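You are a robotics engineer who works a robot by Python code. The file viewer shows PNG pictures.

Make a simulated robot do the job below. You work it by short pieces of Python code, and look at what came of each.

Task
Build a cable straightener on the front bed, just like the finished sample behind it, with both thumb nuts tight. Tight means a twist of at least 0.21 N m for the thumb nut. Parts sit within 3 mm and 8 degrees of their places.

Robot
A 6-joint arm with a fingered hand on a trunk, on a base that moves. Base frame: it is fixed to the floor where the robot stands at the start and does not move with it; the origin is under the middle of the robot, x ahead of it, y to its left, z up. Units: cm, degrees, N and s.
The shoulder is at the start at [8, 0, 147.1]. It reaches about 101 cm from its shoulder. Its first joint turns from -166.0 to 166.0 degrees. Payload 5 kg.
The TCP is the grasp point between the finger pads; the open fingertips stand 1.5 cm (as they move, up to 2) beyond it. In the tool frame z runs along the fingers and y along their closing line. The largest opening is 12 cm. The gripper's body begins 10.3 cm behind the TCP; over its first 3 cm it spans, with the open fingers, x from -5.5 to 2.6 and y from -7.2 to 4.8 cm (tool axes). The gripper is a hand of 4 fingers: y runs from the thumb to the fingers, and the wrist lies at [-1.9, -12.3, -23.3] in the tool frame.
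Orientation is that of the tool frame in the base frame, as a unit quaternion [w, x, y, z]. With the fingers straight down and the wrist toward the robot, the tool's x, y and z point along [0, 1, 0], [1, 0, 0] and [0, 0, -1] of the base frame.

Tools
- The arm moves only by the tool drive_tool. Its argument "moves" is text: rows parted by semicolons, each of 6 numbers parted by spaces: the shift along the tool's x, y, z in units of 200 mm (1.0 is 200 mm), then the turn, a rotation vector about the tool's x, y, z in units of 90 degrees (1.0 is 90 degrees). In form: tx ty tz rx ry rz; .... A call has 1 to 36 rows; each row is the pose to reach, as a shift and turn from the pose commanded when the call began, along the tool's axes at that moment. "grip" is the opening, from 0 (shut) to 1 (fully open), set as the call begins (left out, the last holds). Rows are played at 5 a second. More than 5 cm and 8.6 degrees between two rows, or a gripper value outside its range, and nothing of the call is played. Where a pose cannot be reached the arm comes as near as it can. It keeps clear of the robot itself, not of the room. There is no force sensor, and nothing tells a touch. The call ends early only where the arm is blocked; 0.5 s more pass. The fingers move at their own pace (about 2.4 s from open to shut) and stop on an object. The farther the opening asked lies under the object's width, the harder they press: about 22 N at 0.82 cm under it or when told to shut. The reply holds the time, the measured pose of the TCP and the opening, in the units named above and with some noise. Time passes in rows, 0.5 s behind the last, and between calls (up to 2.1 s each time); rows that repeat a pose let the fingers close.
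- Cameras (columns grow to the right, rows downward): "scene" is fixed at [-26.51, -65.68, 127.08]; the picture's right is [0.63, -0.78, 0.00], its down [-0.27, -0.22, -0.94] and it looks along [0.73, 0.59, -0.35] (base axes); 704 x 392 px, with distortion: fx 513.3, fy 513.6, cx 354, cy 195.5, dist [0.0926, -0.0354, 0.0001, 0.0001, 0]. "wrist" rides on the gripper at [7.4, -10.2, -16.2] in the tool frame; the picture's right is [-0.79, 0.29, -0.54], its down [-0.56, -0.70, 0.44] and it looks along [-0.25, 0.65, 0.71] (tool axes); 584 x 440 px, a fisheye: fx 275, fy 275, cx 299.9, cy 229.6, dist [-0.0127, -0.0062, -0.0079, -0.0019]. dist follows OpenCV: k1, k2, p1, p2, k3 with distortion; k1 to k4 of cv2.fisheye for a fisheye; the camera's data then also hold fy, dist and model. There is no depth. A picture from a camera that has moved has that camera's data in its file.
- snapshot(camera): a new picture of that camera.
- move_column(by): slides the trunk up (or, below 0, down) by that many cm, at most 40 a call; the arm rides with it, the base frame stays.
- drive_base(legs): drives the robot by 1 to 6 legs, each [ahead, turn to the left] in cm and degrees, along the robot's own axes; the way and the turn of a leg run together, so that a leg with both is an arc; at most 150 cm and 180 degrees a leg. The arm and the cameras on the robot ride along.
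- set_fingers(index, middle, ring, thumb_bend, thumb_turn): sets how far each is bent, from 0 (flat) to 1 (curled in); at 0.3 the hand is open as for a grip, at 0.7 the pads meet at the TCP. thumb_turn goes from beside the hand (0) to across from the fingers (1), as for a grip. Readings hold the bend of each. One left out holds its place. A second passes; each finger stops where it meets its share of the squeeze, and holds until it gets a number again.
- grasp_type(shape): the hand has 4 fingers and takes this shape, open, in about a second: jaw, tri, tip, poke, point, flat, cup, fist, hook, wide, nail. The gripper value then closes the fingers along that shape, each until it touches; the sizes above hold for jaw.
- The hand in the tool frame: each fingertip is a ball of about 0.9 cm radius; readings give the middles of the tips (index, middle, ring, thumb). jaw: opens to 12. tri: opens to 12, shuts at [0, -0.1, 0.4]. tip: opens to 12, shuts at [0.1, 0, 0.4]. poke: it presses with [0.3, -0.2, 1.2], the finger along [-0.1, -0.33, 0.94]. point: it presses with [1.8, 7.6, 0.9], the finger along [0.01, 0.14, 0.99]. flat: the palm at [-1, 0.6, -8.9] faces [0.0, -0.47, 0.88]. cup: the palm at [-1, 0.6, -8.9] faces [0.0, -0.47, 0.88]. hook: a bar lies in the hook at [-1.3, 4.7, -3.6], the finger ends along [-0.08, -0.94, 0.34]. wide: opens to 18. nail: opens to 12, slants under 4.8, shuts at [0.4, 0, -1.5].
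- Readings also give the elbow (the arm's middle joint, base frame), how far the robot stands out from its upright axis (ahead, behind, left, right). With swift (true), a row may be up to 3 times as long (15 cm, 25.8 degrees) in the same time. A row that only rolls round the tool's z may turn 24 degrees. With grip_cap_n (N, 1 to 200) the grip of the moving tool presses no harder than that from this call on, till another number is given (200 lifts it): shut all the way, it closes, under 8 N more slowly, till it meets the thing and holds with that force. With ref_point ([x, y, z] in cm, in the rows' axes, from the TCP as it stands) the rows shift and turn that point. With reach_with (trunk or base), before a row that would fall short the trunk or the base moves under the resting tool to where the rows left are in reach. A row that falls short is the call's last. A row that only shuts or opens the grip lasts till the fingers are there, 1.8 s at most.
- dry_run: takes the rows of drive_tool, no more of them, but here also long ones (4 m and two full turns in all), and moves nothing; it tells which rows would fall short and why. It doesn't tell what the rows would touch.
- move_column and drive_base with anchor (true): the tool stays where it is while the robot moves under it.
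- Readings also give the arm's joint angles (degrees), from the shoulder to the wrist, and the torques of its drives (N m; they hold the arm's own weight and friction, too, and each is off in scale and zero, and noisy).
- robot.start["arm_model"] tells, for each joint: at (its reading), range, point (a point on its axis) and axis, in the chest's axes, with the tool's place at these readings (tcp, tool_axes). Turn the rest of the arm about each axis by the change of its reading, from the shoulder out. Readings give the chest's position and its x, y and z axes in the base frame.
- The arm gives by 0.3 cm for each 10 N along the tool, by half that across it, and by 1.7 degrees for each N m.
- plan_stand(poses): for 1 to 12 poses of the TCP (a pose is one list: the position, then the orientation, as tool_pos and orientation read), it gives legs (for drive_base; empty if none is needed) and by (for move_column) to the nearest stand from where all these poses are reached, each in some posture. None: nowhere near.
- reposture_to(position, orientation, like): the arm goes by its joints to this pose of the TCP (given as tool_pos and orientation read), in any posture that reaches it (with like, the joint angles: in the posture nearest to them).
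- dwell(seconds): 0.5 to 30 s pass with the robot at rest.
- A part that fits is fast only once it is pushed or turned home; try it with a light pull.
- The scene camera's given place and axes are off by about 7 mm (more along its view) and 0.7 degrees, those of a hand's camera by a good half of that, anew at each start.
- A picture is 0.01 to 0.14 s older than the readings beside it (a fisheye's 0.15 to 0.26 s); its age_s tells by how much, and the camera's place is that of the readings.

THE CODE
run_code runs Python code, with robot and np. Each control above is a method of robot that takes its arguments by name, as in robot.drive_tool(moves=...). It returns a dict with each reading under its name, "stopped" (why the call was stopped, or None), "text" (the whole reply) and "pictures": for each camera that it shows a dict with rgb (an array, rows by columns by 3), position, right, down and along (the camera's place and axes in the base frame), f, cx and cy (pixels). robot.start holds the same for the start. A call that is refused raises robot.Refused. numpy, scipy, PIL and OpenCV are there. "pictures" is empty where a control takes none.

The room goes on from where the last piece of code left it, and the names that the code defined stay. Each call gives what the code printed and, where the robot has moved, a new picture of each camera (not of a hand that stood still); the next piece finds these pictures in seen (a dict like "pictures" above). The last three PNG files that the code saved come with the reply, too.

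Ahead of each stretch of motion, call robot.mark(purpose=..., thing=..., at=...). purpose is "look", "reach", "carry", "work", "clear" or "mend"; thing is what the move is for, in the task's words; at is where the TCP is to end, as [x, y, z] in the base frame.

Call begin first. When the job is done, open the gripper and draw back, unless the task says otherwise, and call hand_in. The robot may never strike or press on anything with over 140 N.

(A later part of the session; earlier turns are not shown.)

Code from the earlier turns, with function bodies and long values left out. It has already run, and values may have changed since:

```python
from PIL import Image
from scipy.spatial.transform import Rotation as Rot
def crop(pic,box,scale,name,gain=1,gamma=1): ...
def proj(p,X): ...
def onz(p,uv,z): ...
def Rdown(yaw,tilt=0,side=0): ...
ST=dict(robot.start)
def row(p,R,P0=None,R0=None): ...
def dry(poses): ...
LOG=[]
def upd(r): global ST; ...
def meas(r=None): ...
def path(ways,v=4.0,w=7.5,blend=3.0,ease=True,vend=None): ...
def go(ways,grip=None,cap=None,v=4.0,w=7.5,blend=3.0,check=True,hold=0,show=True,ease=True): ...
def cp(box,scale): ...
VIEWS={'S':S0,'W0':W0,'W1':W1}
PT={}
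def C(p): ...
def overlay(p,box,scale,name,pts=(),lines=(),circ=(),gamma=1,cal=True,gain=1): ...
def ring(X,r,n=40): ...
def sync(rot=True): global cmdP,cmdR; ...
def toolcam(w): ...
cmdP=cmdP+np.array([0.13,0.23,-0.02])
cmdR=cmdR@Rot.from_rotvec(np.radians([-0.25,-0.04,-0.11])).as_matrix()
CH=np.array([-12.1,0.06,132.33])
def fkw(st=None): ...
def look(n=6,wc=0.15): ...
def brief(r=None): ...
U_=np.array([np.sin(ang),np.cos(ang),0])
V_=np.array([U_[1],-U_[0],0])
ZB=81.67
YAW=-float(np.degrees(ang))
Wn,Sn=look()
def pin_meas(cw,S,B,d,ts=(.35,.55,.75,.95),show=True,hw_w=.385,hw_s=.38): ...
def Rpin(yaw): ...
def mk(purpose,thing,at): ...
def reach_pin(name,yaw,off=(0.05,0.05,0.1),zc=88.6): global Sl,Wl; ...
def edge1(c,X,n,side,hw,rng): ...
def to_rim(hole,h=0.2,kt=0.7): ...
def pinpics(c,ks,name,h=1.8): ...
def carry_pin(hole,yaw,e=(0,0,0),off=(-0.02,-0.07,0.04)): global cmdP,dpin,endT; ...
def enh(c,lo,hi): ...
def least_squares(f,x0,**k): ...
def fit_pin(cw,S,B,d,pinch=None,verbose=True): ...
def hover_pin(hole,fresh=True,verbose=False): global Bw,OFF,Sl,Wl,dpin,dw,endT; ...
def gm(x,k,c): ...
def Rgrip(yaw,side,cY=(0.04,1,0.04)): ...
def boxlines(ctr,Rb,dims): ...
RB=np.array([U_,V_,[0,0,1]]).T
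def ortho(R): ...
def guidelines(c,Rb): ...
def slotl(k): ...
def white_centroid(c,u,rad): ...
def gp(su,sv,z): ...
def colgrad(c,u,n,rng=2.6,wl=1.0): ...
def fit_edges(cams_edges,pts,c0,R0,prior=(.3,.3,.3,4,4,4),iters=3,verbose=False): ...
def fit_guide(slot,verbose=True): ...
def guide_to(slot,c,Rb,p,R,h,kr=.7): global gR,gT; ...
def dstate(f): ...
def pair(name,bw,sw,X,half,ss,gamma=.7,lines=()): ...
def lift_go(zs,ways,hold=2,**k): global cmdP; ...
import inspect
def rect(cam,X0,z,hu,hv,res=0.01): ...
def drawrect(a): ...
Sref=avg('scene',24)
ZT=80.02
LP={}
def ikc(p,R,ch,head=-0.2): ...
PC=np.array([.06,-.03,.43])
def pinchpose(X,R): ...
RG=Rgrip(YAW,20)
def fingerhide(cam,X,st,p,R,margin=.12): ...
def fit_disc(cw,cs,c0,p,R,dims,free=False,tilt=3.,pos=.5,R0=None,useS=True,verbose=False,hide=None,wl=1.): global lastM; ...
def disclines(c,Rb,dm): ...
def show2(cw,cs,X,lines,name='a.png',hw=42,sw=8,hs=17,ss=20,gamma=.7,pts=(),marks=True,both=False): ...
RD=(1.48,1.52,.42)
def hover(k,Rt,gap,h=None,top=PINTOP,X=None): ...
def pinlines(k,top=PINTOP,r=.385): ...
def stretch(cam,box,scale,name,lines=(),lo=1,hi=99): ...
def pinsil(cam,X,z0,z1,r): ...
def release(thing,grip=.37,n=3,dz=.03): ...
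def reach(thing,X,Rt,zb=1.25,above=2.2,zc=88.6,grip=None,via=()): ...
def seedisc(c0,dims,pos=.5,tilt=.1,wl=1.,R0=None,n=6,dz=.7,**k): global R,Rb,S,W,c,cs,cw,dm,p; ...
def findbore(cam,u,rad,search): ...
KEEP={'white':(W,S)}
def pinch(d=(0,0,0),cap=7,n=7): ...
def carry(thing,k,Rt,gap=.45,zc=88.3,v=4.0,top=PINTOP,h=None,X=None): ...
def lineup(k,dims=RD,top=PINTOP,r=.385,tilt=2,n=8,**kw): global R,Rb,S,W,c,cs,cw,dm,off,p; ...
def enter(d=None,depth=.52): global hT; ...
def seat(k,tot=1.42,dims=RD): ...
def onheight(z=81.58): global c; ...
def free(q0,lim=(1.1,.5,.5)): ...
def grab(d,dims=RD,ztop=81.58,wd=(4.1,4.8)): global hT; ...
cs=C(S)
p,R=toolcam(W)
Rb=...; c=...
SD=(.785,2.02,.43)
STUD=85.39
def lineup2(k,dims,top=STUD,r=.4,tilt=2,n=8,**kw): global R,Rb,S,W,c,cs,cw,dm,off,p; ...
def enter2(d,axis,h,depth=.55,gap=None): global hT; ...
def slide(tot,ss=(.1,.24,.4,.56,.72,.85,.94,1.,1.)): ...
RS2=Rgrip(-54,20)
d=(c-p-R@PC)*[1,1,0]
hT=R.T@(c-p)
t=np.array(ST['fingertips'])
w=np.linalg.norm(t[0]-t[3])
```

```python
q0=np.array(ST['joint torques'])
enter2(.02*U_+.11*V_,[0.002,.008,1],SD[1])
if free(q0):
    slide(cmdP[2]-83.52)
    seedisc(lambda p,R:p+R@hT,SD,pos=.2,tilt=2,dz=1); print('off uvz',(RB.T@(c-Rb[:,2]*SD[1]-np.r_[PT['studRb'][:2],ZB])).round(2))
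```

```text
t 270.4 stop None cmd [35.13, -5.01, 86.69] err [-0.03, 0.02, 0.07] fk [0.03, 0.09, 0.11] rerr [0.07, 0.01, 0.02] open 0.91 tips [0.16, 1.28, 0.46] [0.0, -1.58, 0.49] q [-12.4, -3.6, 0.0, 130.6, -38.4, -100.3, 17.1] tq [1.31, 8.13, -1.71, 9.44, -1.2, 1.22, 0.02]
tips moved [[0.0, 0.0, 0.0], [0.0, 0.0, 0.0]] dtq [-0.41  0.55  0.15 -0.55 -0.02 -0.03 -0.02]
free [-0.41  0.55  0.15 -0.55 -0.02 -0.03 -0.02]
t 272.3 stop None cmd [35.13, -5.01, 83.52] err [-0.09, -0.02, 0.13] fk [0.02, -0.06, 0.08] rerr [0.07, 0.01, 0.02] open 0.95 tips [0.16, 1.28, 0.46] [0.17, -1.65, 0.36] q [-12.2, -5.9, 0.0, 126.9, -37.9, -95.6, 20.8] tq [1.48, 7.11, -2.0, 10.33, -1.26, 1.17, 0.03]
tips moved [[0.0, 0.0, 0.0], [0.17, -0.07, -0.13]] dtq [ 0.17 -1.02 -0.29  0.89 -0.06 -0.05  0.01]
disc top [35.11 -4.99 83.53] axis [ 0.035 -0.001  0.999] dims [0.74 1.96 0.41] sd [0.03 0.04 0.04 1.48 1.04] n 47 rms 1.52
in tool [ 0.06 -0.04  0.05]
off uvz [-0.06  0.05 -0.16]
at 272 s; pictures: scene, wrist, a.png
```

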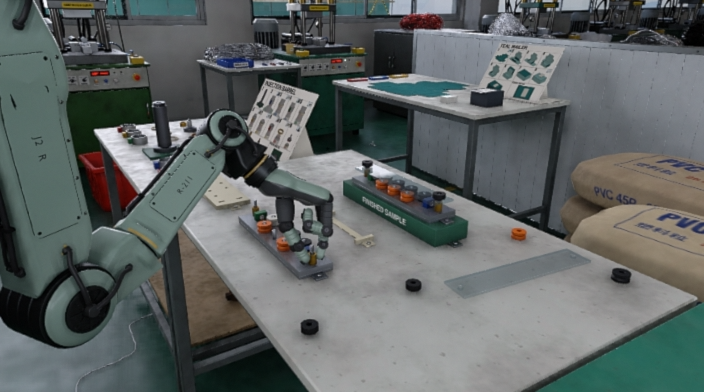

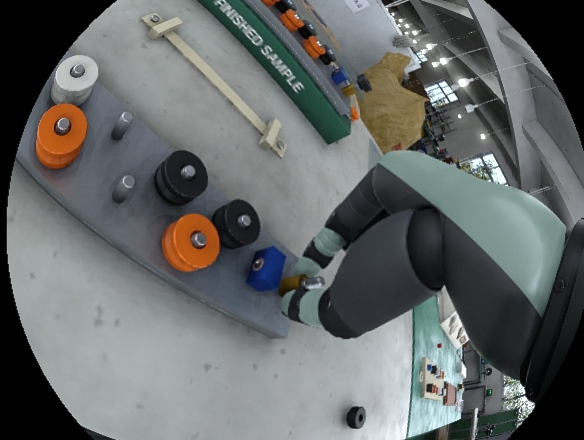

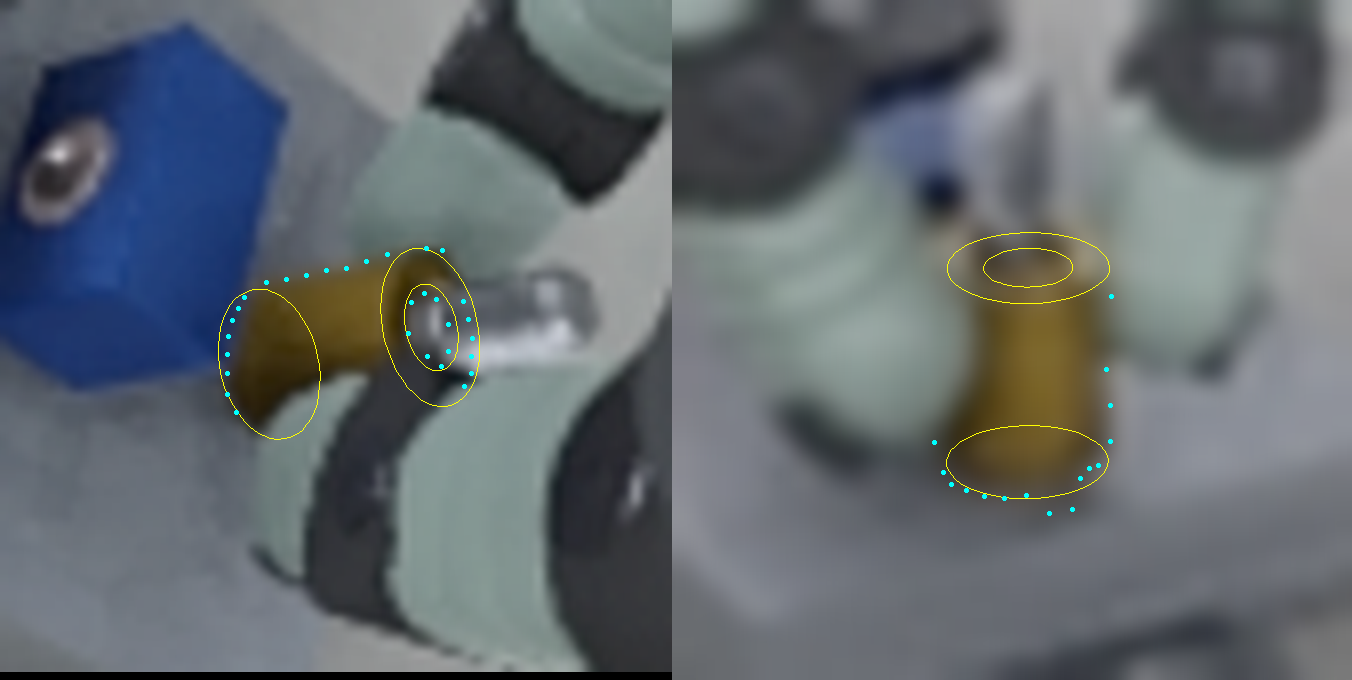

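```python
Wc=C(KEEP['white'][0]); Wc2=C(KEEP['white2'][0]); Wc3=C(KEEP['bk2'][0]); Wc4=C(KEEP['bk1'][0])
crop(Wc,(95,20,295,200),6,'a.png',gamma=.9)
crop(Wc3,(205,45,345,160),8,'b.png',gamma=.9)
crop(Sref,(435,238,600,305),9,'c.png',gamma=.9)
for p_,R_,r in LOG:
    if r.get('shape')=='nail': print(p_.round(2),r['opening'],r['bend'],r['fingertips'])
print(robot.start['text'][:3000])
```

```text
[40.2  6.1 86.5] 1.8 [0.73, 0.94, 0.96, 0.48, 1.0] [[0.46, 1.64, -1.55], [-1.26, -0.35, -5.72], [-3.33, -0.8, -6.69], [0.31, -1.88, -1.57]]
[40.18  5.48 81.4 ] 1.68 [0.73, 0.93, 0.95, 0.48, 1.0] [[0.46, 1.79, -1.37], [-1.16, -0.46, -5.6], [-3.23, -0.73, -6.42], [0.28, -1.9, -1.56]]
[40.18  5.48 81.1 ] 1.68 [0.73, 0.93, 0.95, 0.48, 1.0] [[0.46, 1.79, -1.37], [-1.16, -0.46, -5.6], [-3.23, -0.73, -6.42], [0.28, -1.9, -1.56]]
[40.18  5.48 80.95] 1.68 [0.73, 0.93, 0.95, 0.48, 1.0] [[0.46, 1.79, -1.37], [-1.16, -0.46, -5.6], [-3.23, -0.73, -6.42], [0.28, -1.9, -1.56]]
[40.18  5.48 80.8 ] 1.83 [0.73, 0.93, 0.95, 0.48, 1.0] [[0.32, 1.9, -1.47], [-1.16, -0.46, -5.6], [-3.23, -0.73, -6.42], [0.28, -1.9, -1.56]]
[40.18  5.48 80.8 ] 0.33 [0.75, 0.96, 0.98, 0.49, 1.0] [[0.54, 0.94, -1.48], [-1.1, -0.42, -6.09], [-3.33, -0.83, -6.99], [0.27, -1.25, -1.76]]
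[40.18  5.48 82.8 ] 0.21 [0.75, 1.0, 1.0, 0.5, 1.0] [[0.54, 0.94, -1.48], [-1.15, -0.31, -6.71], [-3.36, -0.63, -7.67], [0.27, -1.25, -1.76]]
[37.94 -7.58 81.6 ] 0.2 [0.75, 1.0, 1.0, 0.5, 1.0] [[0.68, 0.9, -1.54], [-1.15, -0.31, -6.71], [-3.36, -0.63, -7.67], [0.27, -1.25, -1.76]]
[37.85 -7.34 80.92] 0.2 [0.75, 1.0, 1.0, 0.5, 1.0] [[0.68, 0.9, -1.54], [-1.15, -0.31, -6.71], [-3.36, -0.63, -7.67], [0.27, -1.25, -1.76]]
[37.85 -7.34 80.92] 1.07 [0.74, 0.93, 0.95, 0.48, 1.0] [[0.56, 1.54, -1.47], [-1.05, -0.54, -5.64], [-3.39, -0.83, -6.63], [0.28, -1.5, -1.71]]
[37.85 -7.34 80.92] 1.75 [0.72, 0.93, 0.95, 0.48, 1.0] [[0.4, 1.9, -1.52], [-1.05, -0.54, -5.64], [-3.39, -0.83, -6.63], [0.24, -1.92, -1.72]]
[37.85 -7.34 84.92] 1.76 [0.72, 0.93, 0.95, 0.48, 1.0] [[0.4, 1.9, -1.52], [-1.05, -0.54, -5.64], [-3.39, -0.83, -6.63], [0.24, -1.92, -1.72]]
time_s: 0.0
tool_pos: [31.85, 64.11, 112.41]
orientation: [0.0, 0.707, 0.707, 0.0]
opening: 11.96
shape: jaw
bend: [0.3, 0.3, 0.3, 0.3, 0.97]
fingertips: [[0.83, 6.83, 0.41], [-1.5, 6.99, 0.5], [-3.59, 6.92, -0.01], [0.03, -6.91, 0.21]]
joint angles: [-79.4, 46.0, 0.0, 74.9, -38.6, -108.4, 62.7]
joint torques: [1.02, 25.16, -1.56, 9.95, -1.43, 0.77, 0.0]
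elbow: [13.96, 31.37, 121.59]
trunk travel left (down, up): [-75.0, 9.0]
robot x, y, heading: [-0.06, 0.15, 0.1]
stands out: [41.1, 29.6, 73.1, 33.8]
chest position: [-0.02, 0.12, 147.13]
chest axes: [[1.0, 0.0, -0.0001], [0.0, 1.0, -0.0002], [0.0001, 0.0002, 1.0]]
at 272 s; pictures: a.png, b.png, c.png
```

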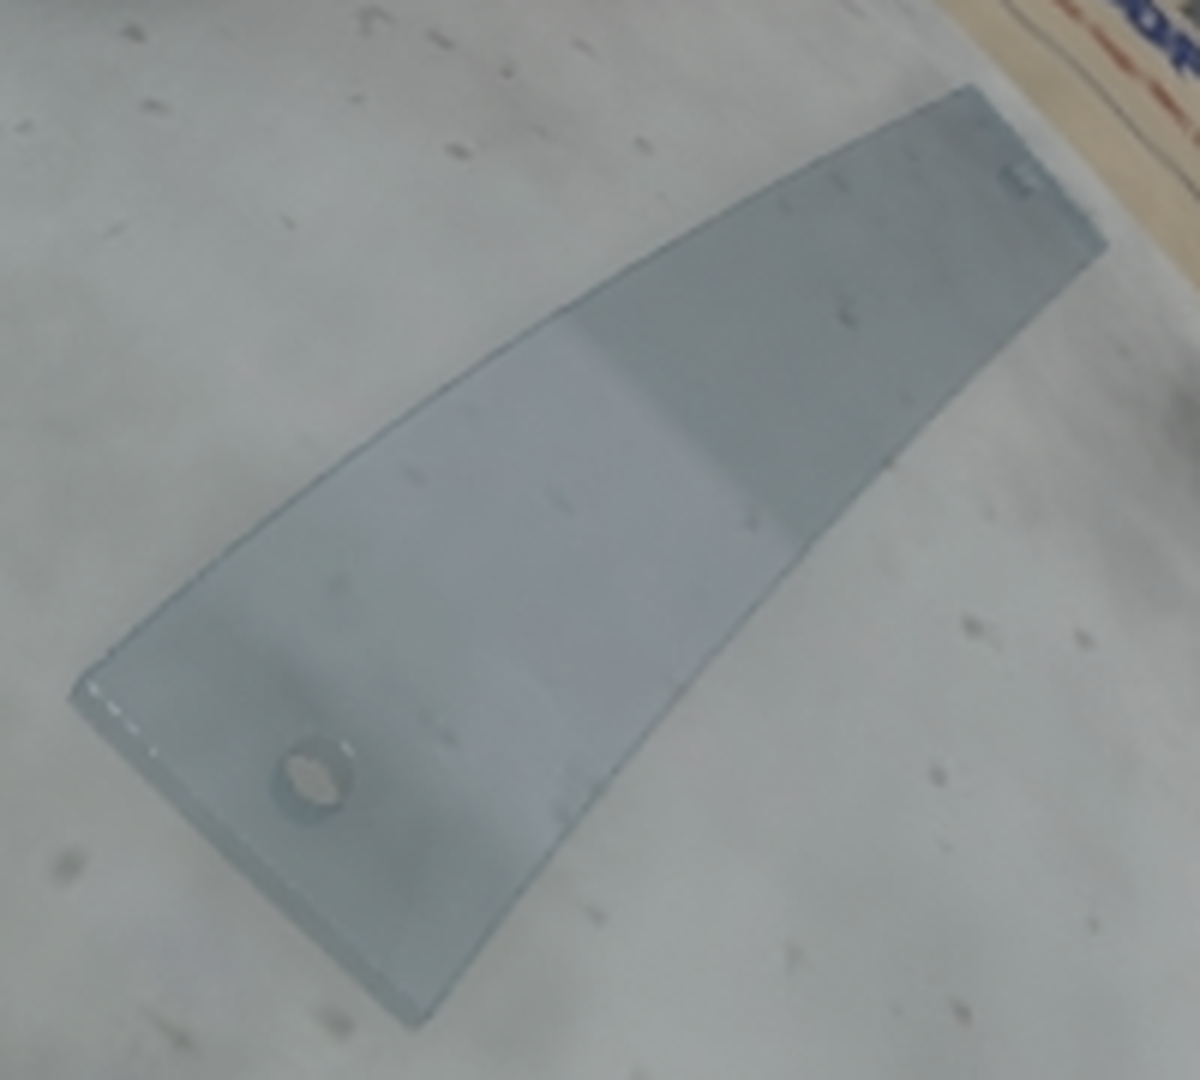

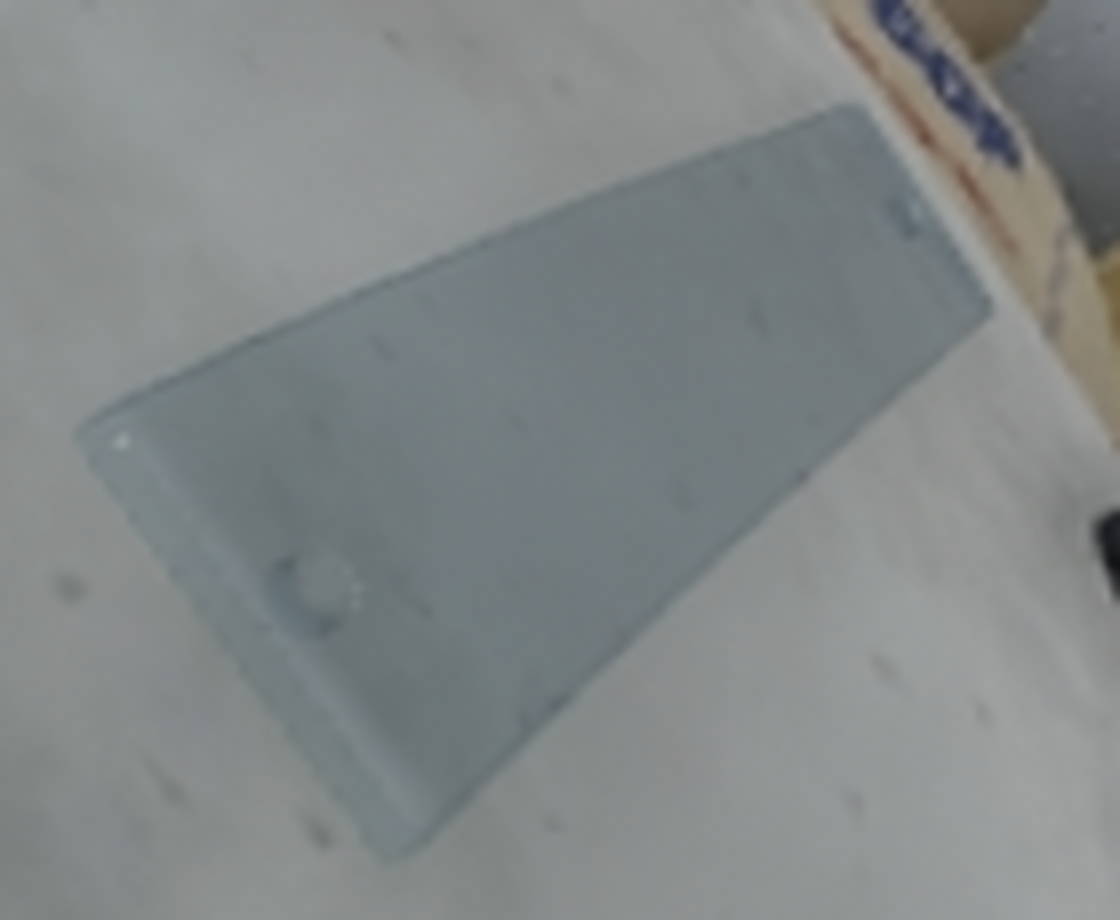

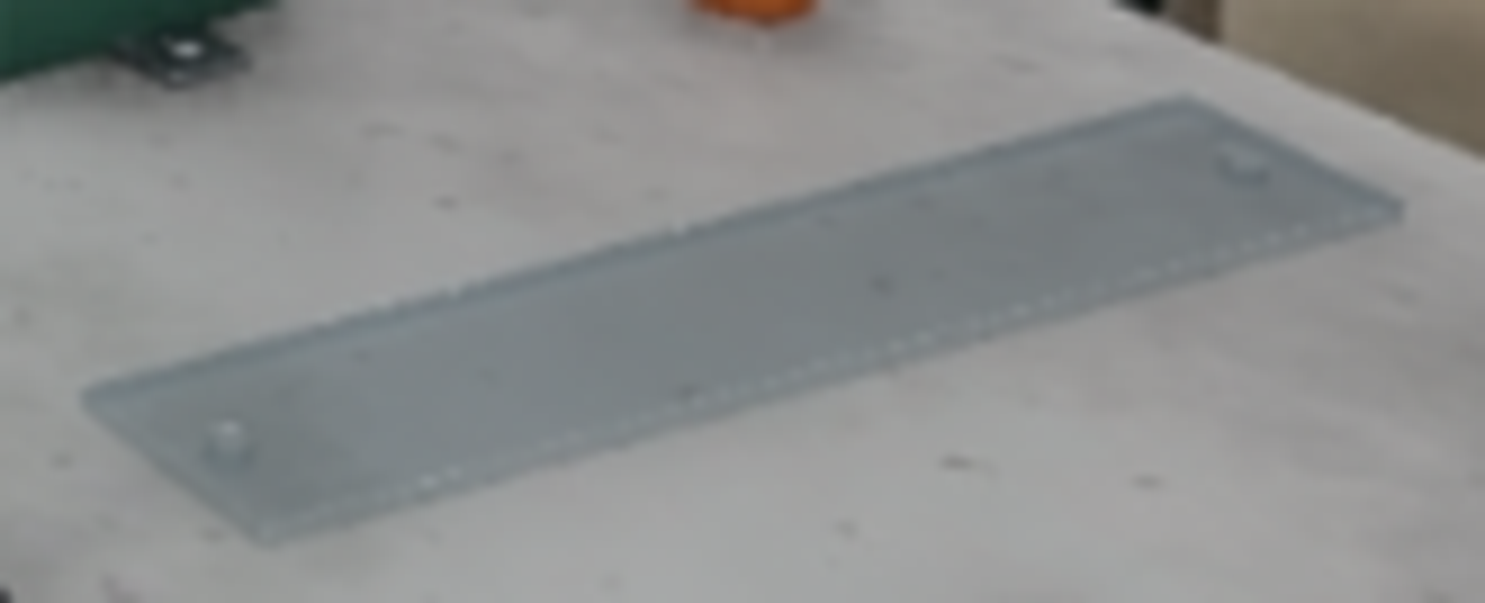

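```python
def plate_edges(cam,c,Rb,dims):
    """silhouette edges of a plate; c: middle of its underside; returns list of (A,B) in units of (L/2,W/2,T)"""
    h=np.array([dims[0]/2,dims[1]/2,dims[2]]); o=Rb.T@(cam['position']-c); E=[]
    for ax,s in ((0,1),(0,-1),(1,1),(1,-1)):
        z=0 if s*o[ax]>h[ax] else 1
        A=np.array([0,0,z],float); B=A.copy(); A[ax]=B[ax]=s; A[1-ax]=-1; B[1-ax]=1; E.append((A,B))
    return E
def fit_plate(cams,c0,R0,dims,prior,hide=None,iters=4,rng0=3.,verbose=False):
    x=np.zeros(9); dims=np.array(dims,float)
    def pose(x): return c0+x[:3],R0@Rot.from_rotvec(np.radians(x[3:6])).as_matrix(),dims+x[6:]
    def pt(x,A):
        c,Rb,d=pose(x); return c+Rb@(A*[d[0]/2,d[1]/2,d[2]])
    for it in range(iters):
        M=[]
        for cam in cams:
            for A,B in plate_edges(cam,*pose(x)):
                n_=int(np.clip(np.linalg.norm(proj(cam,pt(x,A))-proj(cam,pt(x,B)))/5,4,24))
                for t in np.linspace(.06,.94,n_):
                    Q=A+t*(B-A); X=pt(x,Q); u=proj(cam,X)
                    if not(5<u[0]<cam['rgb'].shape[1]-5 and 5<u[1]<cam['rgb'].shape[0]-5) or (hide and hide(cam,X,u)): continue
                    d=proj(cam,pt(x,Q+.002*(B-A)))-u; n=np.array([d[1],-d[0]])/np.linalg.norm(d)
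                    s,g=colgrad(cam,u,n,[rng0,min(rng0,2),1.2,1.][min(it,3)])
                    if g>1.2: M.append((cam,Q,u+s*n,n,.4/np.sqrt(min(g,6)/6)))
        f=lambda x:np.r_[[((proj(cam,pt(x,Q))-u)@n)/sg for cam,Q,u,n,sg in M],x/prior]
        s=least_squares(f,x,loss='soft_l1'); x=s.x
    sd=np.sqrt(np.diag(np.linalg.inv(s.jac.T@s.jac))); c,Rb,d=pose(x)
    print('plate',c.round(2),'yaw',np.degrees(np.arctan2(Rb[1,0],Rb[0,0])).round(2),'pitch',np.degrees(np.arcsin(Rb[2,0])).round(2),'roll',np.degrees(np.arcsin(Rb[2,1])).round(2),'dims',d.round(2),'sd',sd.round(2),'n',len(M),'rms',np.sqrt((s.fun**2).mean()).round(2))
    global lastM; lastM=[(m[0],None,None,m[2]) for m in M]
    return c,Rb,d
def platelines(c,Rb,d,hs=13.42,hr=.48):
    L=[]
    for z in (0,d[2]):
        q=[(1,1),(1,-1),(-1,-1),(-1,1),(1,1)]
        L.append(np.concatenate([[c+Rb@[(a[0]+(b[0]-a[0])*t)*d[0]/2,(a[1]+(b[1]-a[1])*t)*d[1]/2,z] for t in np.linspace(0,1,12)] for a,b in zip(q,q[1:])]))
        for s in (1,-1): L.append(c+(ring([s*hs,0,z],hr))@Rb.T)
    return L
Rz=lambda a:Rot.from_euler('z',a,degrees=True).as_matrix()
a=[onz(cs,cp((435,238),9)(u) if callable(cp((435,238),9)) else u,ZT) for u in ((82,405),(265,548),(1405,222))] if False else [onz(C(Sref),np.array([435,238])+np.array(u)/9-.5,ZT) for u in ((82,408),(265,548),(1405,222))]
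print(np.round(a,2)); c0=(a[0]+a[2])/2; yw=np.degrees(np.arctan2(*(a[2]-a[1])[1::-1]))
cams=[C(Sref),Wc,Wc2,Wc3,Wc4]
cC,RC,DC=fit_plate(cams,c0,Rz(yw),(30,5.8,.35),np.array([1,1,.02,.02,.02,2,1,.5,.2]))
for cam in cams: fit_plate([cam],cC,RC,DC,np.array([1,1,.001,.01,.01,2,1,.5,.001]),iters=2,rng0=1.5)
overlay(Wc,(95,20,295,200),6,'a.png',lines=platelines(cC,RC,DC),cal=False); overlay(C(Sref),(435,238,600,305),9,'c.png',lines=platelines(cC,RC,DC),cal=False)
```

```text
[[ 46.9  -25.83  80.02]
 [ 44.61 -31.    80.02]
 [ 71.92 -43.15  80.02]]
plate [ 59.12 -34.39  80.01] yaw -23.94 pitch -0.01 roll 0.01 dims [29.82  5.67  0.43] sd [0.03 0.01 0.01 0.02 0.02 0.03 0.08 0.01 0.02] n 311 rms 0.71
plate [ 59.36 -34.49  80.01] yaw -23.85 pitch -0.01 roll 0.01 dims [29.99  5.79  0.43] sd [0.04 0.02 0.   0.01 0.01 0.13 0.09 0.04 0.  ] n 58 rms 0.29
plate [ 59.07 -34.4   80.01] yaw -23.98 pitch -0.01 roll 0.01 dims [29.78  5.69  0.43] sd [0.03 0.02 0.   0.01 0.01 0.05 0.07 0.01 0.  ] n 71 rms 0.25
plate [ 59.12 -34.38  80.01] yaw -23.9 pitch -0.01 roll 0.01 dims [29.79  5.66  0.43] sd [0.04 0.02 0.   0.01 0.01 0.06 0.1  0.02 0.  ] n 69 rms 0.4
plate [ 59.12 -34.36  80.01] yaw -23.98 pitch -0.01 roll 0.01 dims [29.76  5.67  0.43] sd [0.05 0.02 0.   0.01 0.01 0.06 0.11 0.02 0.  ] n 58 rms 0.33
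plate [ 58.93 -34.3   80.01] yaw -23.94 pitch -0.01 roll 0.01 dims [29.59  5.64  0.43] sd [0.06 0.03 0.   0.01 0.01 0.08 0.14 0.02 0.  ] n 55 rms 0.39
at 272 s; pictures: a.png, c.png
```

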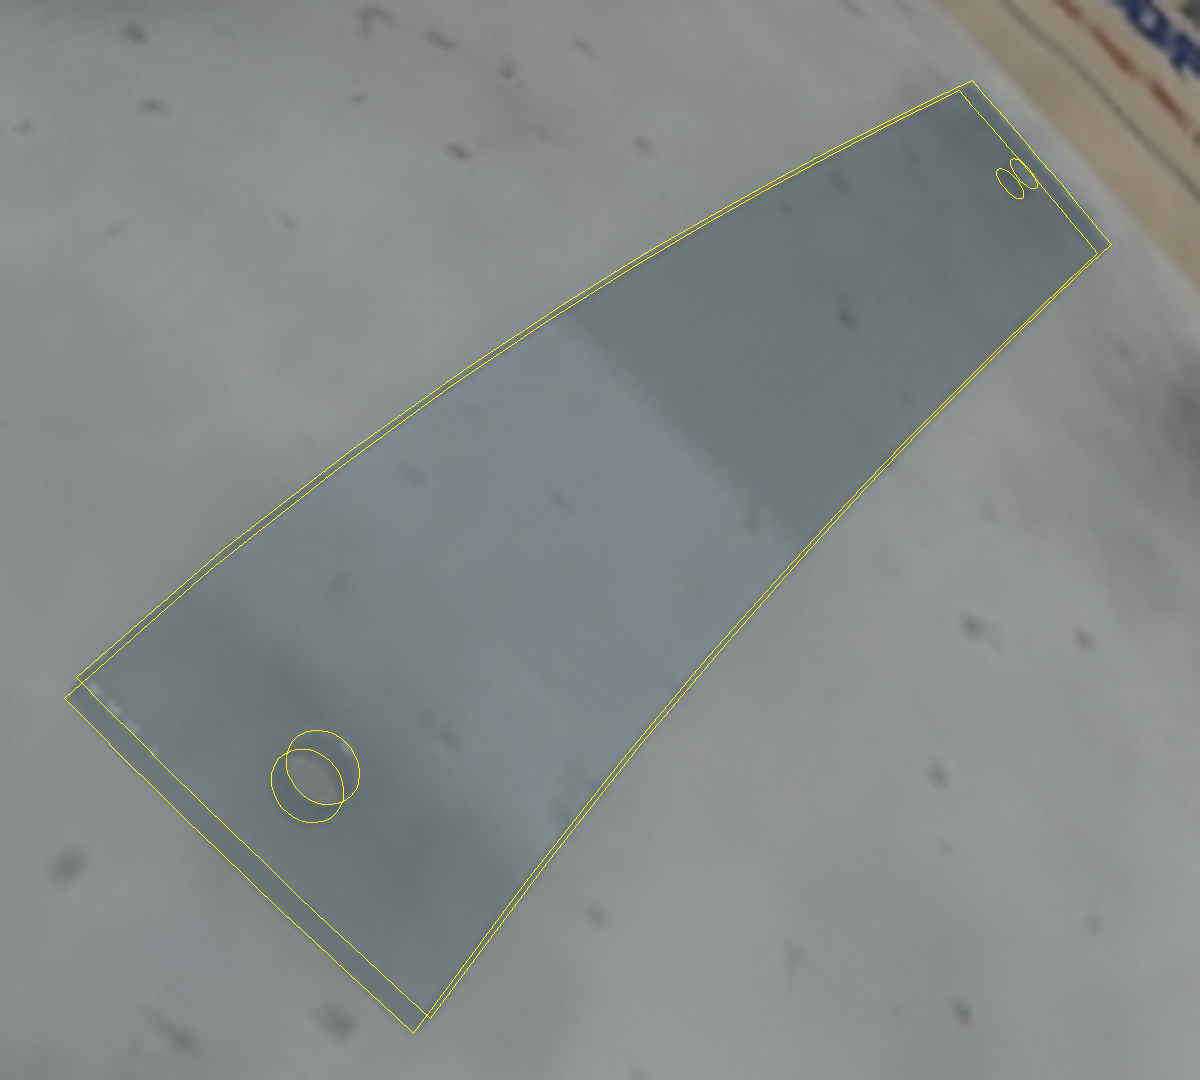

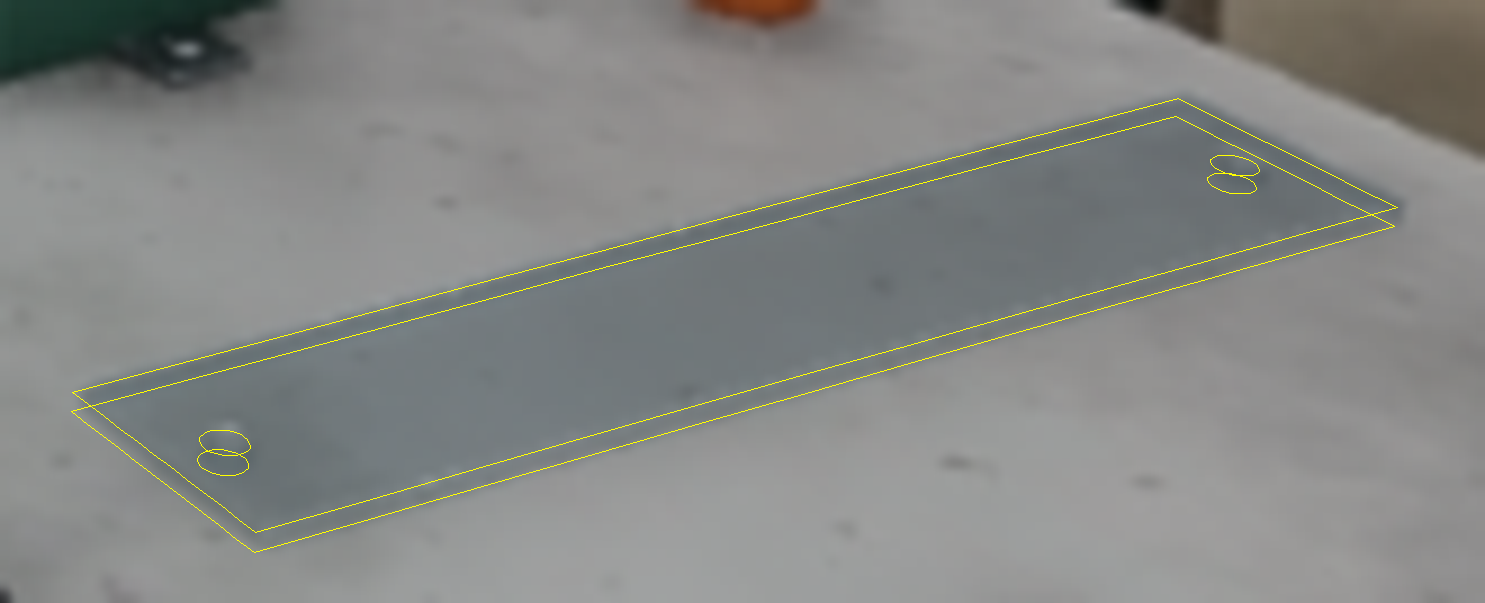

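```python
found=[]
def scan(name,o,depth=0):
    if isinstance(o,dict):
        if 'rgb' in o and 'st' in o: found.append((name,o['st'].get('shape'),o['st'].get('opening'),o['st'].get('time_s'),o.get('model'))); return
        if depth<2:
            for k,v in list(o.items()): scan(f'{name}[{k!r}]',v,depth+1)
    elif isinstance(o,(list,tuple)) and depth<2 and len(o)<50:
        for i,v in enumerate(o): scan(f'{name}[{i}]',v,depth+1)
for k,v in list(globals().items()):
    if not k.startswith('_') and k!='found': scan(k,v)
print([f for f in found if f[1]!='tip']); print([(f[0],f[2],f[3]) for f in found if f[1]=='tip'][:40])
Sx=KEEP['white'][1]; i1=crop(Sx,(462,275,552,345),9,'a.png',gamma=.7)
import os,glob; print(sorted(glob.glob('*.png')))
```

```text
[('W0', 'jaw', 11.96, 0.0, 'fisheye'), ("VIEWS['W0']", 'jaw', 11.96, 0.0, 'fisheye'), ("VIEWS['Wc']", 'nail', 0.2, 49.5, 'fisheye'), ("VIEWS['Wc2']", 'nail', 1.76, 54.3, 'fisheye'), ('Wn', 'nail', 1.76, 54.3, 'fisheye'), ('Sn', 'nail', 1.76, 54.3, 'radial'), ('cn', 'nail', 1.76, 54.3, 'fisheye'), ('Wn2', 'nail', 1.8, 39.5, 'fisheye'), ('cc', 'nail', 0.2, 49.5, 'fisheye')]
[('S', 0.95, 272.3), ('S1', 3.1, 9.7), ('W1', 3.1, 9.7), ("VIEWS['W1']", 3.1, 9.7), ("VIEWS['W2']", 1.85, 12.1), ("VIEWS['W4']", 0.05, 18.6), ("VIEWS['W5']", 0.1, 20.1), ("VIEWS['Wh2']", 0.31, 31.8), ("VIEWS['Wm']", 0.0, 34.2), ("VIEWS['Wp']", 1.98, 58.9), ('WTOOL[0][0]', 3.1, 9.7), ('WTOOL[1][0]', 3.1, 9.7), ('WTOOL[2][0]', 1.85, 12.1), ('WTOOL[3][0]', 1.85, 12.1), ('WTOOL[4][0]', 0.05, 18.6), ('WTOOL[5][0]', 0.05, 18.6), ('W2', 1.85, 11.1), ('S2', 1.85, 11.1), ('W2b', 1.85, 11.1), ('W2c', 1.85, 12.1), ('W3', 0.03, 14.5), ('S3', 0.03, 14.5), ('c2', 1.85, 12.1), ('W4', 0.05, 18.6), ('S4', 0.05, 18.6), ('W4e', 0.05, 18.6), ('W5', 0.1, 20.1), ('S5', 0.1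, 20.1), ('W6', 0.0, 21.2), ('S6', 0.0, 21.2), ('W7', 2.23, 25.8), ('S7', 2.23, 25.8), ('Wl', 2.01, 168.1), ('Sl', 2.01, 168.1), ('Wm', 0.0, 34.2), ('Sm', 0.0, 34.2), ('e4', 0.05, 18.6), ('W_h2', 0.31, 31.8), ('cm', 0.0, 34.2), ('Wc', 4.6, 193.4)]
['a.png', 'b.png', 'c.png', 'sp1.png', 'sp2.png']
at 272 s; pictures: a.png
```

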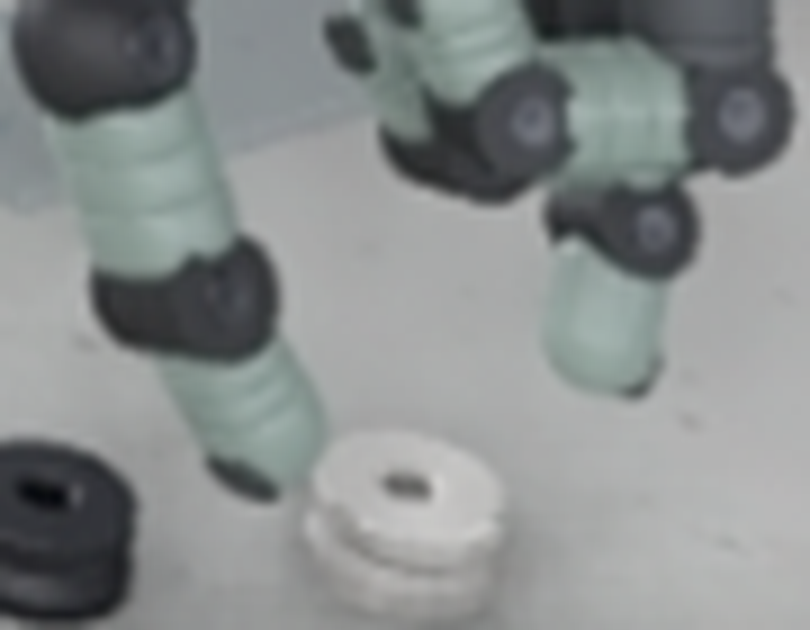

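```python
pn,Rn=toolcam(Wn); print(pn,Rn.round(2))
u=proj(C(Sn),pn).astype(int); i1=crop(Sn,(u[0]-32,u[1]-48,u[0]+32,u[1]+8),11,'a.png',gamma=.7)
i2=crop(Wn,(270,235,370,335),6.2,'a.png',gamma=.7)
im=Image.new('RGB',(i1.width+i2.width,620)); im.paste(i1,(0,0)); im.paste(i2,(i1.width,0)); im.save('a.png')
crop(VIEWS['Wc'],(270,235,370,335),7,'b.png',gamma=.7)
```

```text
[37.797 -7.413 84.874] [[-0.44  0.9   0.  ]
 [ 0.9   0.44 -0.  ]
 [-0.   -0.   -1.  ]]
at 272 s; pictures: a.png, b.png
```

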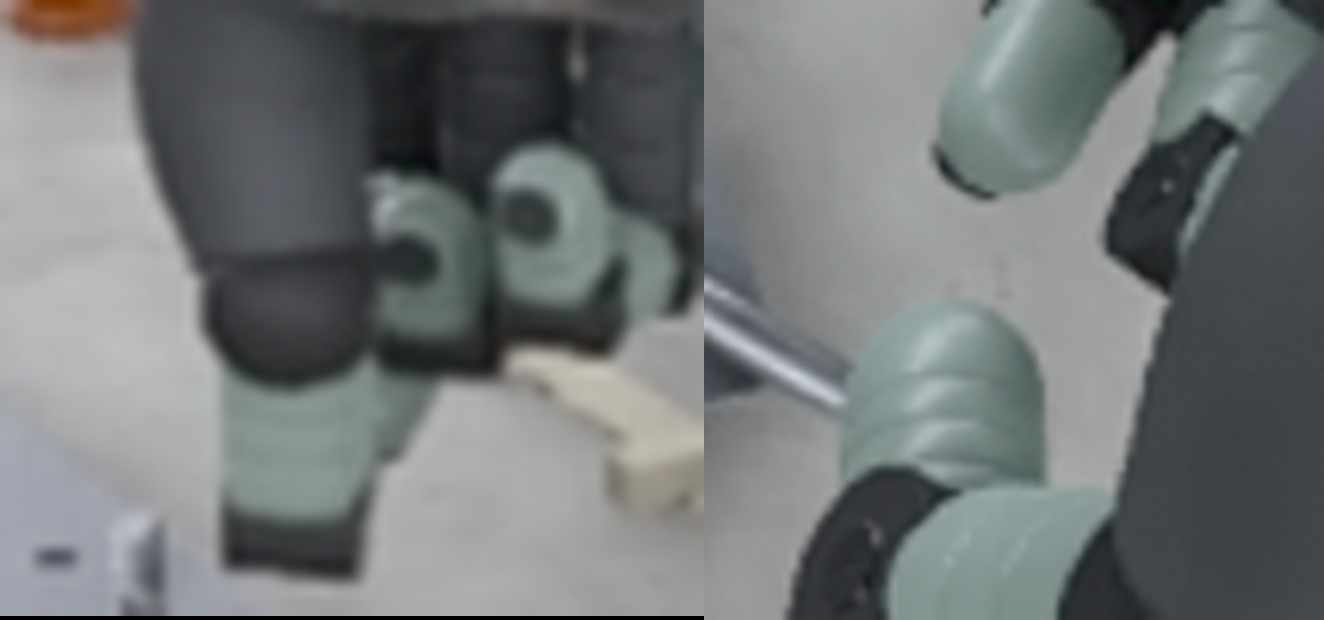

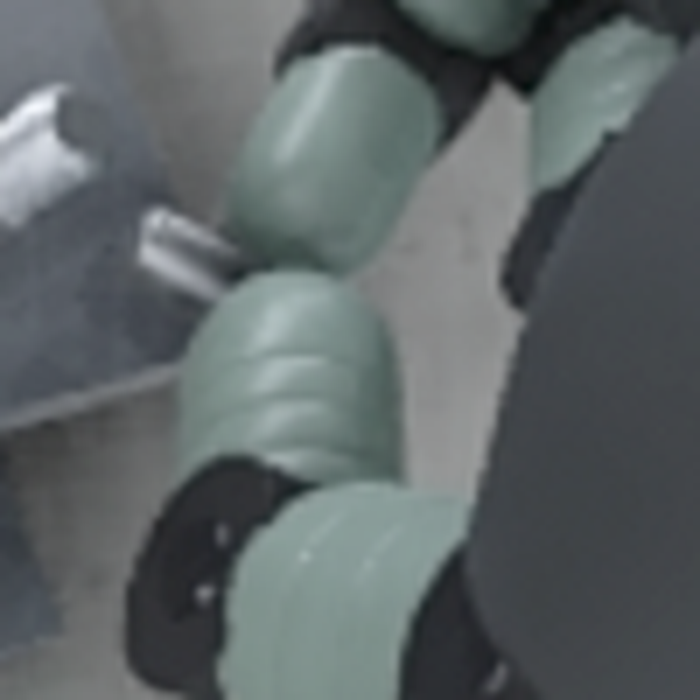

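```python
for dx in (7,8,10,12):
    ch=np.array(CH)+[dx,0,0]; print('base +',dx)
    print('  cover pick',[(y,ikc(np.array([59.12,-34.39,79.4]),Rdown(y),ch)) for y in (66,-114)], 'up',[(y,ikc(np.array([59.12,-34.39,85]),Rdown(y),ch)) for y in (66,-114)])
    print('  cover place',[ikc(np.array([39.26,7.82,z]),Rdown(YAW),ch) for z in (83,86.5)])
    print('  bk3',[(y,ikc(np.array([68.3,-48.85,81.6]),Rgrip(y,20),ch)) for y in (-18,-5,10)])
    print('  or2',[(y,ikc(np.array([73.7,-28.1,81.6]),Rgrip(y,20),ch)) for y in (-18,0)])
    print('  b2,f2',ikc(np.r_[PT['h_b2'][:2],83.2],Rgrip(-8,20),ch),ikc(np.r_[PT['h_f2'][:2],83.2],RG,ch))
print(ST['robot x, y, heading'],ST['chest position'],ST["joints allow a turn about the tool's z of"])
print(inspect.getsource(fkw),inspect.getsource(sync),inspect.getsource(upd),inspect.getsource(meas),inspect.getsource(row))
```

```text
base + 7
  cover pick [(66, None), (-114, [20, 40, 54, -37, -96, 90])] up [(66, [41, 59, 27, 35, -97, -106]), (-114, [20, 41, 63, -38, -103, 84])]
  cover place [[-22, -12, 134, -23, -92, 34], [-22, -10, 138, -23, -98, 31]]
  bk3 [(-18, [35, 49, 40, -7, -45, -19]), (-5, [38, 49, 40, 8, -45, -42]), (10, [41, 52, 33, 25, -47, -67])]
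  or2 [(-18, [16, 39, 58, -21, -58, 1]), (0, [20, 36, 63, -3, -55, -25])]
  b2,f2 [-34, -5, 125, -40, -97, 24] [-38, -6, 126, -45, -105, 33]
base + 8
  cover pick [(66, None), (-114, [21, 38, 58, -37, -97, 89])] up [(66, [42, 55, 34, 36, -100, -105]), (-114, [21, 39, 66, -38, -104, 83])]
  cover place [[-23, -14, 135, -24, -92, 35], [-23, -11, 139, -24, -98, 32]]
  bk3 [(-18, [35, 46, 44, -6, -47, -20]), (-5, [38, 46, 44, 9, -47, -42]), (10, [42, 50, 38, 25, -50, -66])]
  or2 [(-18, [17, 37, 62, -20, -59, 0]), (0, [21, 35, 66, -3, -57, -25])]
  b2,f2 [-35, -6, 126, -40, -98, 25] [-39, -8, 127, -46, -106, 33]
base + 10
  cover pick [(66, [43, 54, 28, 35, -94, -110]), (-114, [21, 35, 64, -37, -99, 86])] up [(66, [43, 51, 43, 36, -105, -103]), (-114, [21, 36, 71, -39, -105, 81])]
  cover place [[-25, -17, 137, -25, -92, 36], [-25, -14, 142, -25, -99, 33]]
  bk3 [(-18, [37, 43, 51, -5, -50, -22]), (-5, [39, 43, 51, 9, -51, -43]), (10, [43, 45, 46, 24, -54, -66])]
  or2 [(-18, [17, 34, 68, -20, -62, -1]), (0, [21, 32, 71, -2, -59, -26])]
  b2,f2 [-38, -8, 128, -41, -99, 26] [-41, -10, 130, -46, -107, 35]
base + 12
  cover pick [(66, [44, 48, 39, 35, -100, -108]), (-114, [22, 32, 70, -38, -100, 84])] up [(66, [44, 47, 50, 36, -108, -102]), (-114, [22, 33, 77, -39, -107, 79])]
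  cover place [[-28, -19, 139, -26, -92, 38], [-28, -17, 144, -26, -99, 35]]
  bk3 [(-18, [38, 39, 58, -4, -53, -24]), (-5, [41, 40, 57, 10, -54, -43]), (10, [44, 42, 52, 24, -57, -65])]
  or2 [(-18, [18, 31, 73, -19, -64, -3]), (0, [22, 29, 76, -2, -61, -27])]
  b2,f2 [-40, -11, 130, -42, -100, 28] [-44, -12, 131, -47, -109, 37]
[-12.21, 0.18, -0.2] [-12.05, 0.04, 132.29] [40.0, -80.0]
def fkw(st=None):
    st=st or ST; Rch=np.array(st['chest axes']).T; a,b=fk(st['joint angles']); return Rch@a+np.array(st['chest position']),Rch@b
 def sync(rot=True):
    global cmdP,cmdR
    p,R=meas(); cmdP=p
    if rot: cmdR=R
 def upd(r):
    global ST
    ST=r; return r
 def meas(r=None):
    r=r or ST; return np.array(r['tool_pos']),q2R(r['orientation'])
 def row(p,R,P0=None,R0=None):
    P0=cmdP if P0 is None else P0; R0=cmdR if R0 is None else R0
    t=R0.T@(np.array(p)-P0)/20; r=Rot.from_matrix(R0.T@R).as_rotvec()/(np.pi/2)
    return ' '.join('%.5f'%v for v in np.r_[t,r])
at 272 s; pictures: none, as the robot has not moved
```

```python
LP['bk3']=np.array([68.2,-48.8,81.56])
RB3=Rgrip(-10,20)
release('brass spacer',grip=.38)
tgt=pinchpose(np.r_[LP['bk3'][:2],ZT+1.25],RB3)
mk('reach','black roller',tgt)
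go([(np.r_[cmdP[:2],88.6],cmdR),(tgt+[-7,0,3.6],RB3)],v=4.5,blend=2.5)
b0=np.array(ST['robot x, y, heading']); e0=meas()[0]-cmdP
r=upd(robot.drive_base(legs=[[7,0]])); print(r['text'])
b1=np.array(ST['robot x, y, heading']); print(b0,b1)
```

```text
t 277.9 stop None cmd [61.23, -48.71, 85.3] err [-0.06, -0.15, -0.21] fk [0.04, -0.09, -0.15] rerr [0.15, 0.14, -0.28] open 4.3 tips [-0.02, 3.24, 0.52] [0.05, -3.3, 0.36] q [36.8, 47.6, 0.0, 48.0, 2.5, -52.0, -32.8] tq [0.23, 27.35, -1.75, 11.54, 0.01, 1.54, 0.0]
time_s: 279.0
tool_pos: [68.05, -49.01, 85.45]
orientation: [0.129, 0.764, 0.621, -0.116]
opening: 4.3
shape: tip
bend: [0.54, 0.93, 0.95, 0.56, 1.0]
fingertips: [[-0.02, 3.24, 0.52], [-1.17, -0.51, -5.62], [-3.28, -0.79, -6.5], [0.05, -3.3, 0.36]]
joint angles: [36.8, 47.4, 0.0, 48.3, 2.5, -51.9, -32.8]
joint torques: [0.27, 26.88, -2.17, 11.2, 0.06, 1.56, -0.05]
elbow: [29.05, -20.06, 107.54]
trunk travel left (down, up): [-60.2, 23.8]
robot x, y, heading: [-4.89, 0.13, -0.2]
stands out: [79.6, 29.6, 33.8, 53.0]
chest position: [-5.36, -0.08, 132.33]
chest axes: [[1.0, -0.0051, 0.0024], [0.0051, 1.0, 0.0001], [-0.0024, -0.0001, 1.0]]
[-12.21   0.18  -0.2 ] [-4.89  0.13 -0.2 ]
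at 279 s; pictures: scene, wrist
```

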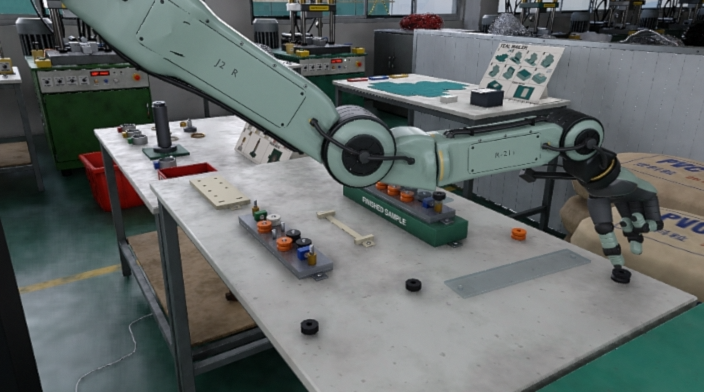

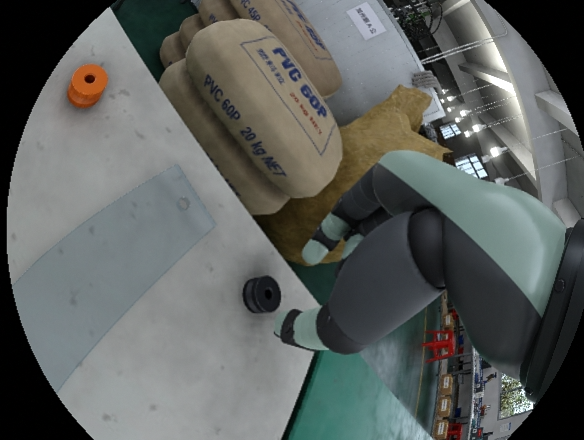

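```python
cmdP=cmdP+np.array([6.93,-.1,0]); CH=np.array([-5.17,-.02,132.33])
brief()
W,S=look(8); cw=C(W); cs=C(S); p,R=toolcam(W)
bw=findbore(W,(268,294),5,5); X=onz(cw,bw,81.56); print(bw,X)
seedisc(X,RD,pos=.2,useS=False); onheight(81.57); print(c, onz(cs,findbore(S,(621,271.5),2.6,1),81.57))
b_=findbore(W,(90,77),5,3); print('or2',onz(cw,b_,81.56))
fit_plate([cw],cC,RC,DC,np.array([1,1,.001,.01,.01,1,.001,.1,.001]),iters=3,rng0=2.5); KEEP['bk3']=(W,S)
```

```text
t 279.0 stop None cmd [68.16, -48.81, 85.3] err [-0.11, -0.2, 0.15] fk [-0.18, -0.19, 0.08] rerr [-0.14, 0.17, -0.07] open 4.3 tips [-0.02, 3.24, 0.52] [0.05, -3.3, 0.36] q [36.8, 47.4, 0.0, 48.3, 2.5, -51.9, -32.8] tq [0.27, 26.88, -2.17, 11.2, 0.06, 1.56, -0.05]
[267.734 293.885] [ 67.766 -49.101  81.56 ]
disc top [ 67.78 -49.07  81.63] axis [-0.  0.  1.] dims [1.51 1.51 0.41] sd [0.07 0.12 0.13 0.1  0.1 ] n 58 rms 0.74
in tool [ 1.1  -0.44  3.57]
[ 67.809 -49.123  81.57 ] [ 68.455 -48.918  81.57 ]
or2 [ 73.299 -27.967  81.56 ]
plate [ 58.86 -34.56  80.01] yaw -23.89 pitch -0.01 roll 0.01 dims [29.82  5.77  0.43] sd [0.01 0.01 0.   0.01 0.01 0.08 0.   0.01 0.  ] n 44 rms 0.72
at 279 s; pictures: a.png
```

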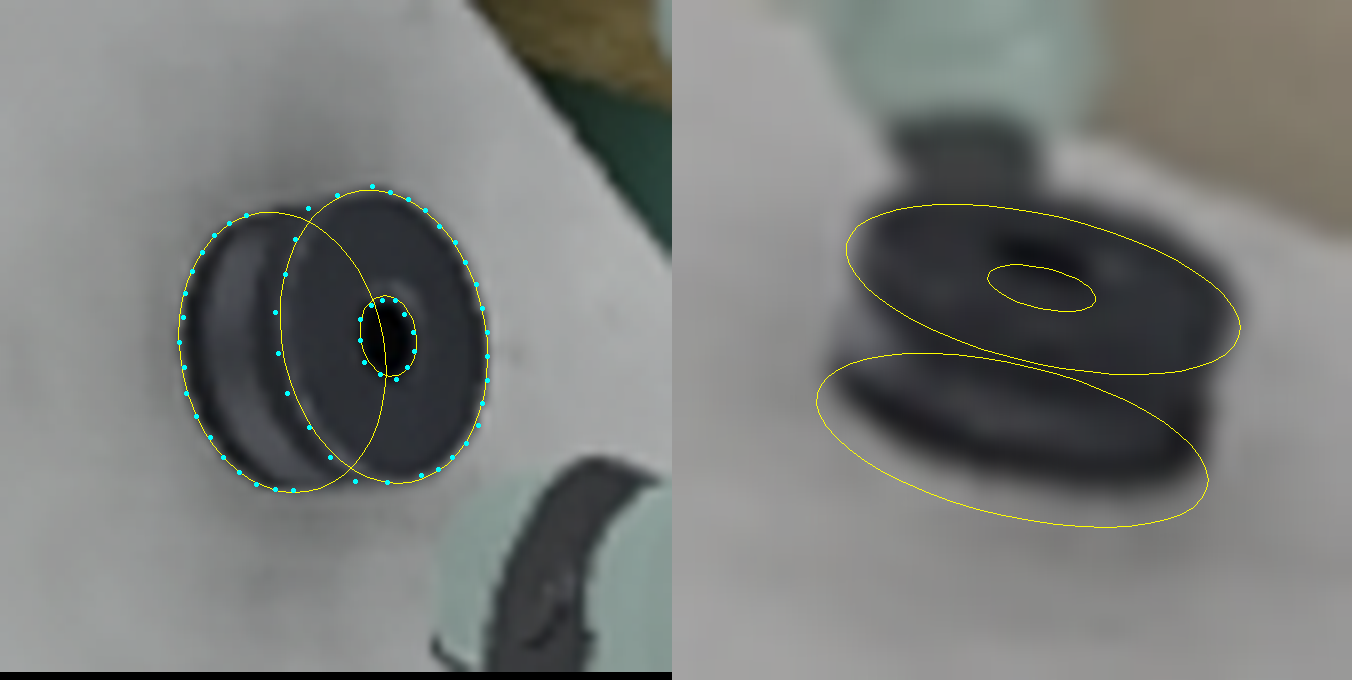

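```python
X=np.array([67.9,-48.95,81.56])
tgt=pinchpose(np.r_[X[:2],ZT+1.4],RB3); mk('reach','black roller',tgt)
go([(tgt+[0,0,2.2],RB3),(tgt,RB3)],hold=2,v=1.6,blend=.5)
seedisc(X,RD,pos=.3,useS=False); print(c); onheight(81.57); d=(c-p-R@PC)*[1,1,0]; print('off',d.round(2),c,p)
fit_plate([cw],cC,RC,DC,np.array([1,1,.001,.01,.01,1,.001,.1,.001]),iters=3,rng0=2.5)
b_=findbore(W,proj(cw,np.array([73.5,-28,81.56])),5,4); print('or2',onz(cw,b_,81.56))
```

```text
t 280.6 stop None cmd [67.93, -48.86, 81.85] err [0.3, 0.04, -0.14] fk [0.22, -0.08, 0.15] rerr [0.02, 0.16, -0.1] open 4.57 tips [-0.02, 3.24, 0.52] [-0.04, -3.29, 0.36] q [36.9, 47.8, 0.0, 41.9, 2.8, -45.8, -33.3] tq [1.03, 27.22, -2.34, 11.32, 0.13, 1.57, -0.06]
disc top [ 68.09 -48.85  81.63] axis [-0.001 -0.     1.   ] dims [1.48 1.52 0.42] sd [0.06 0.1  0.08 0.1  0.11] n 58 rms 0.66
in tool [ 0.13 -0.08  0.22]
[ 68.092 -48.848  81.631]
off [0.01 0.07 0.  ] [ 68.134 -48.92   81.57 ] [ 68.149 -48.907  81.883]
plate [ 59.11 -34.45  80.01] yaw -24.03 pitch -0.01 roll 0.01 dims [29.82  5.7   0.43] sd [0.01 0.01 0.   0.01 0.01 0.07 0.   0.01 0.  ] n 43 rms 0.68
or2 [ 73.511 -28.063  81.56 ]
at 281 s; pictures: scene, wrist, a.png
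```

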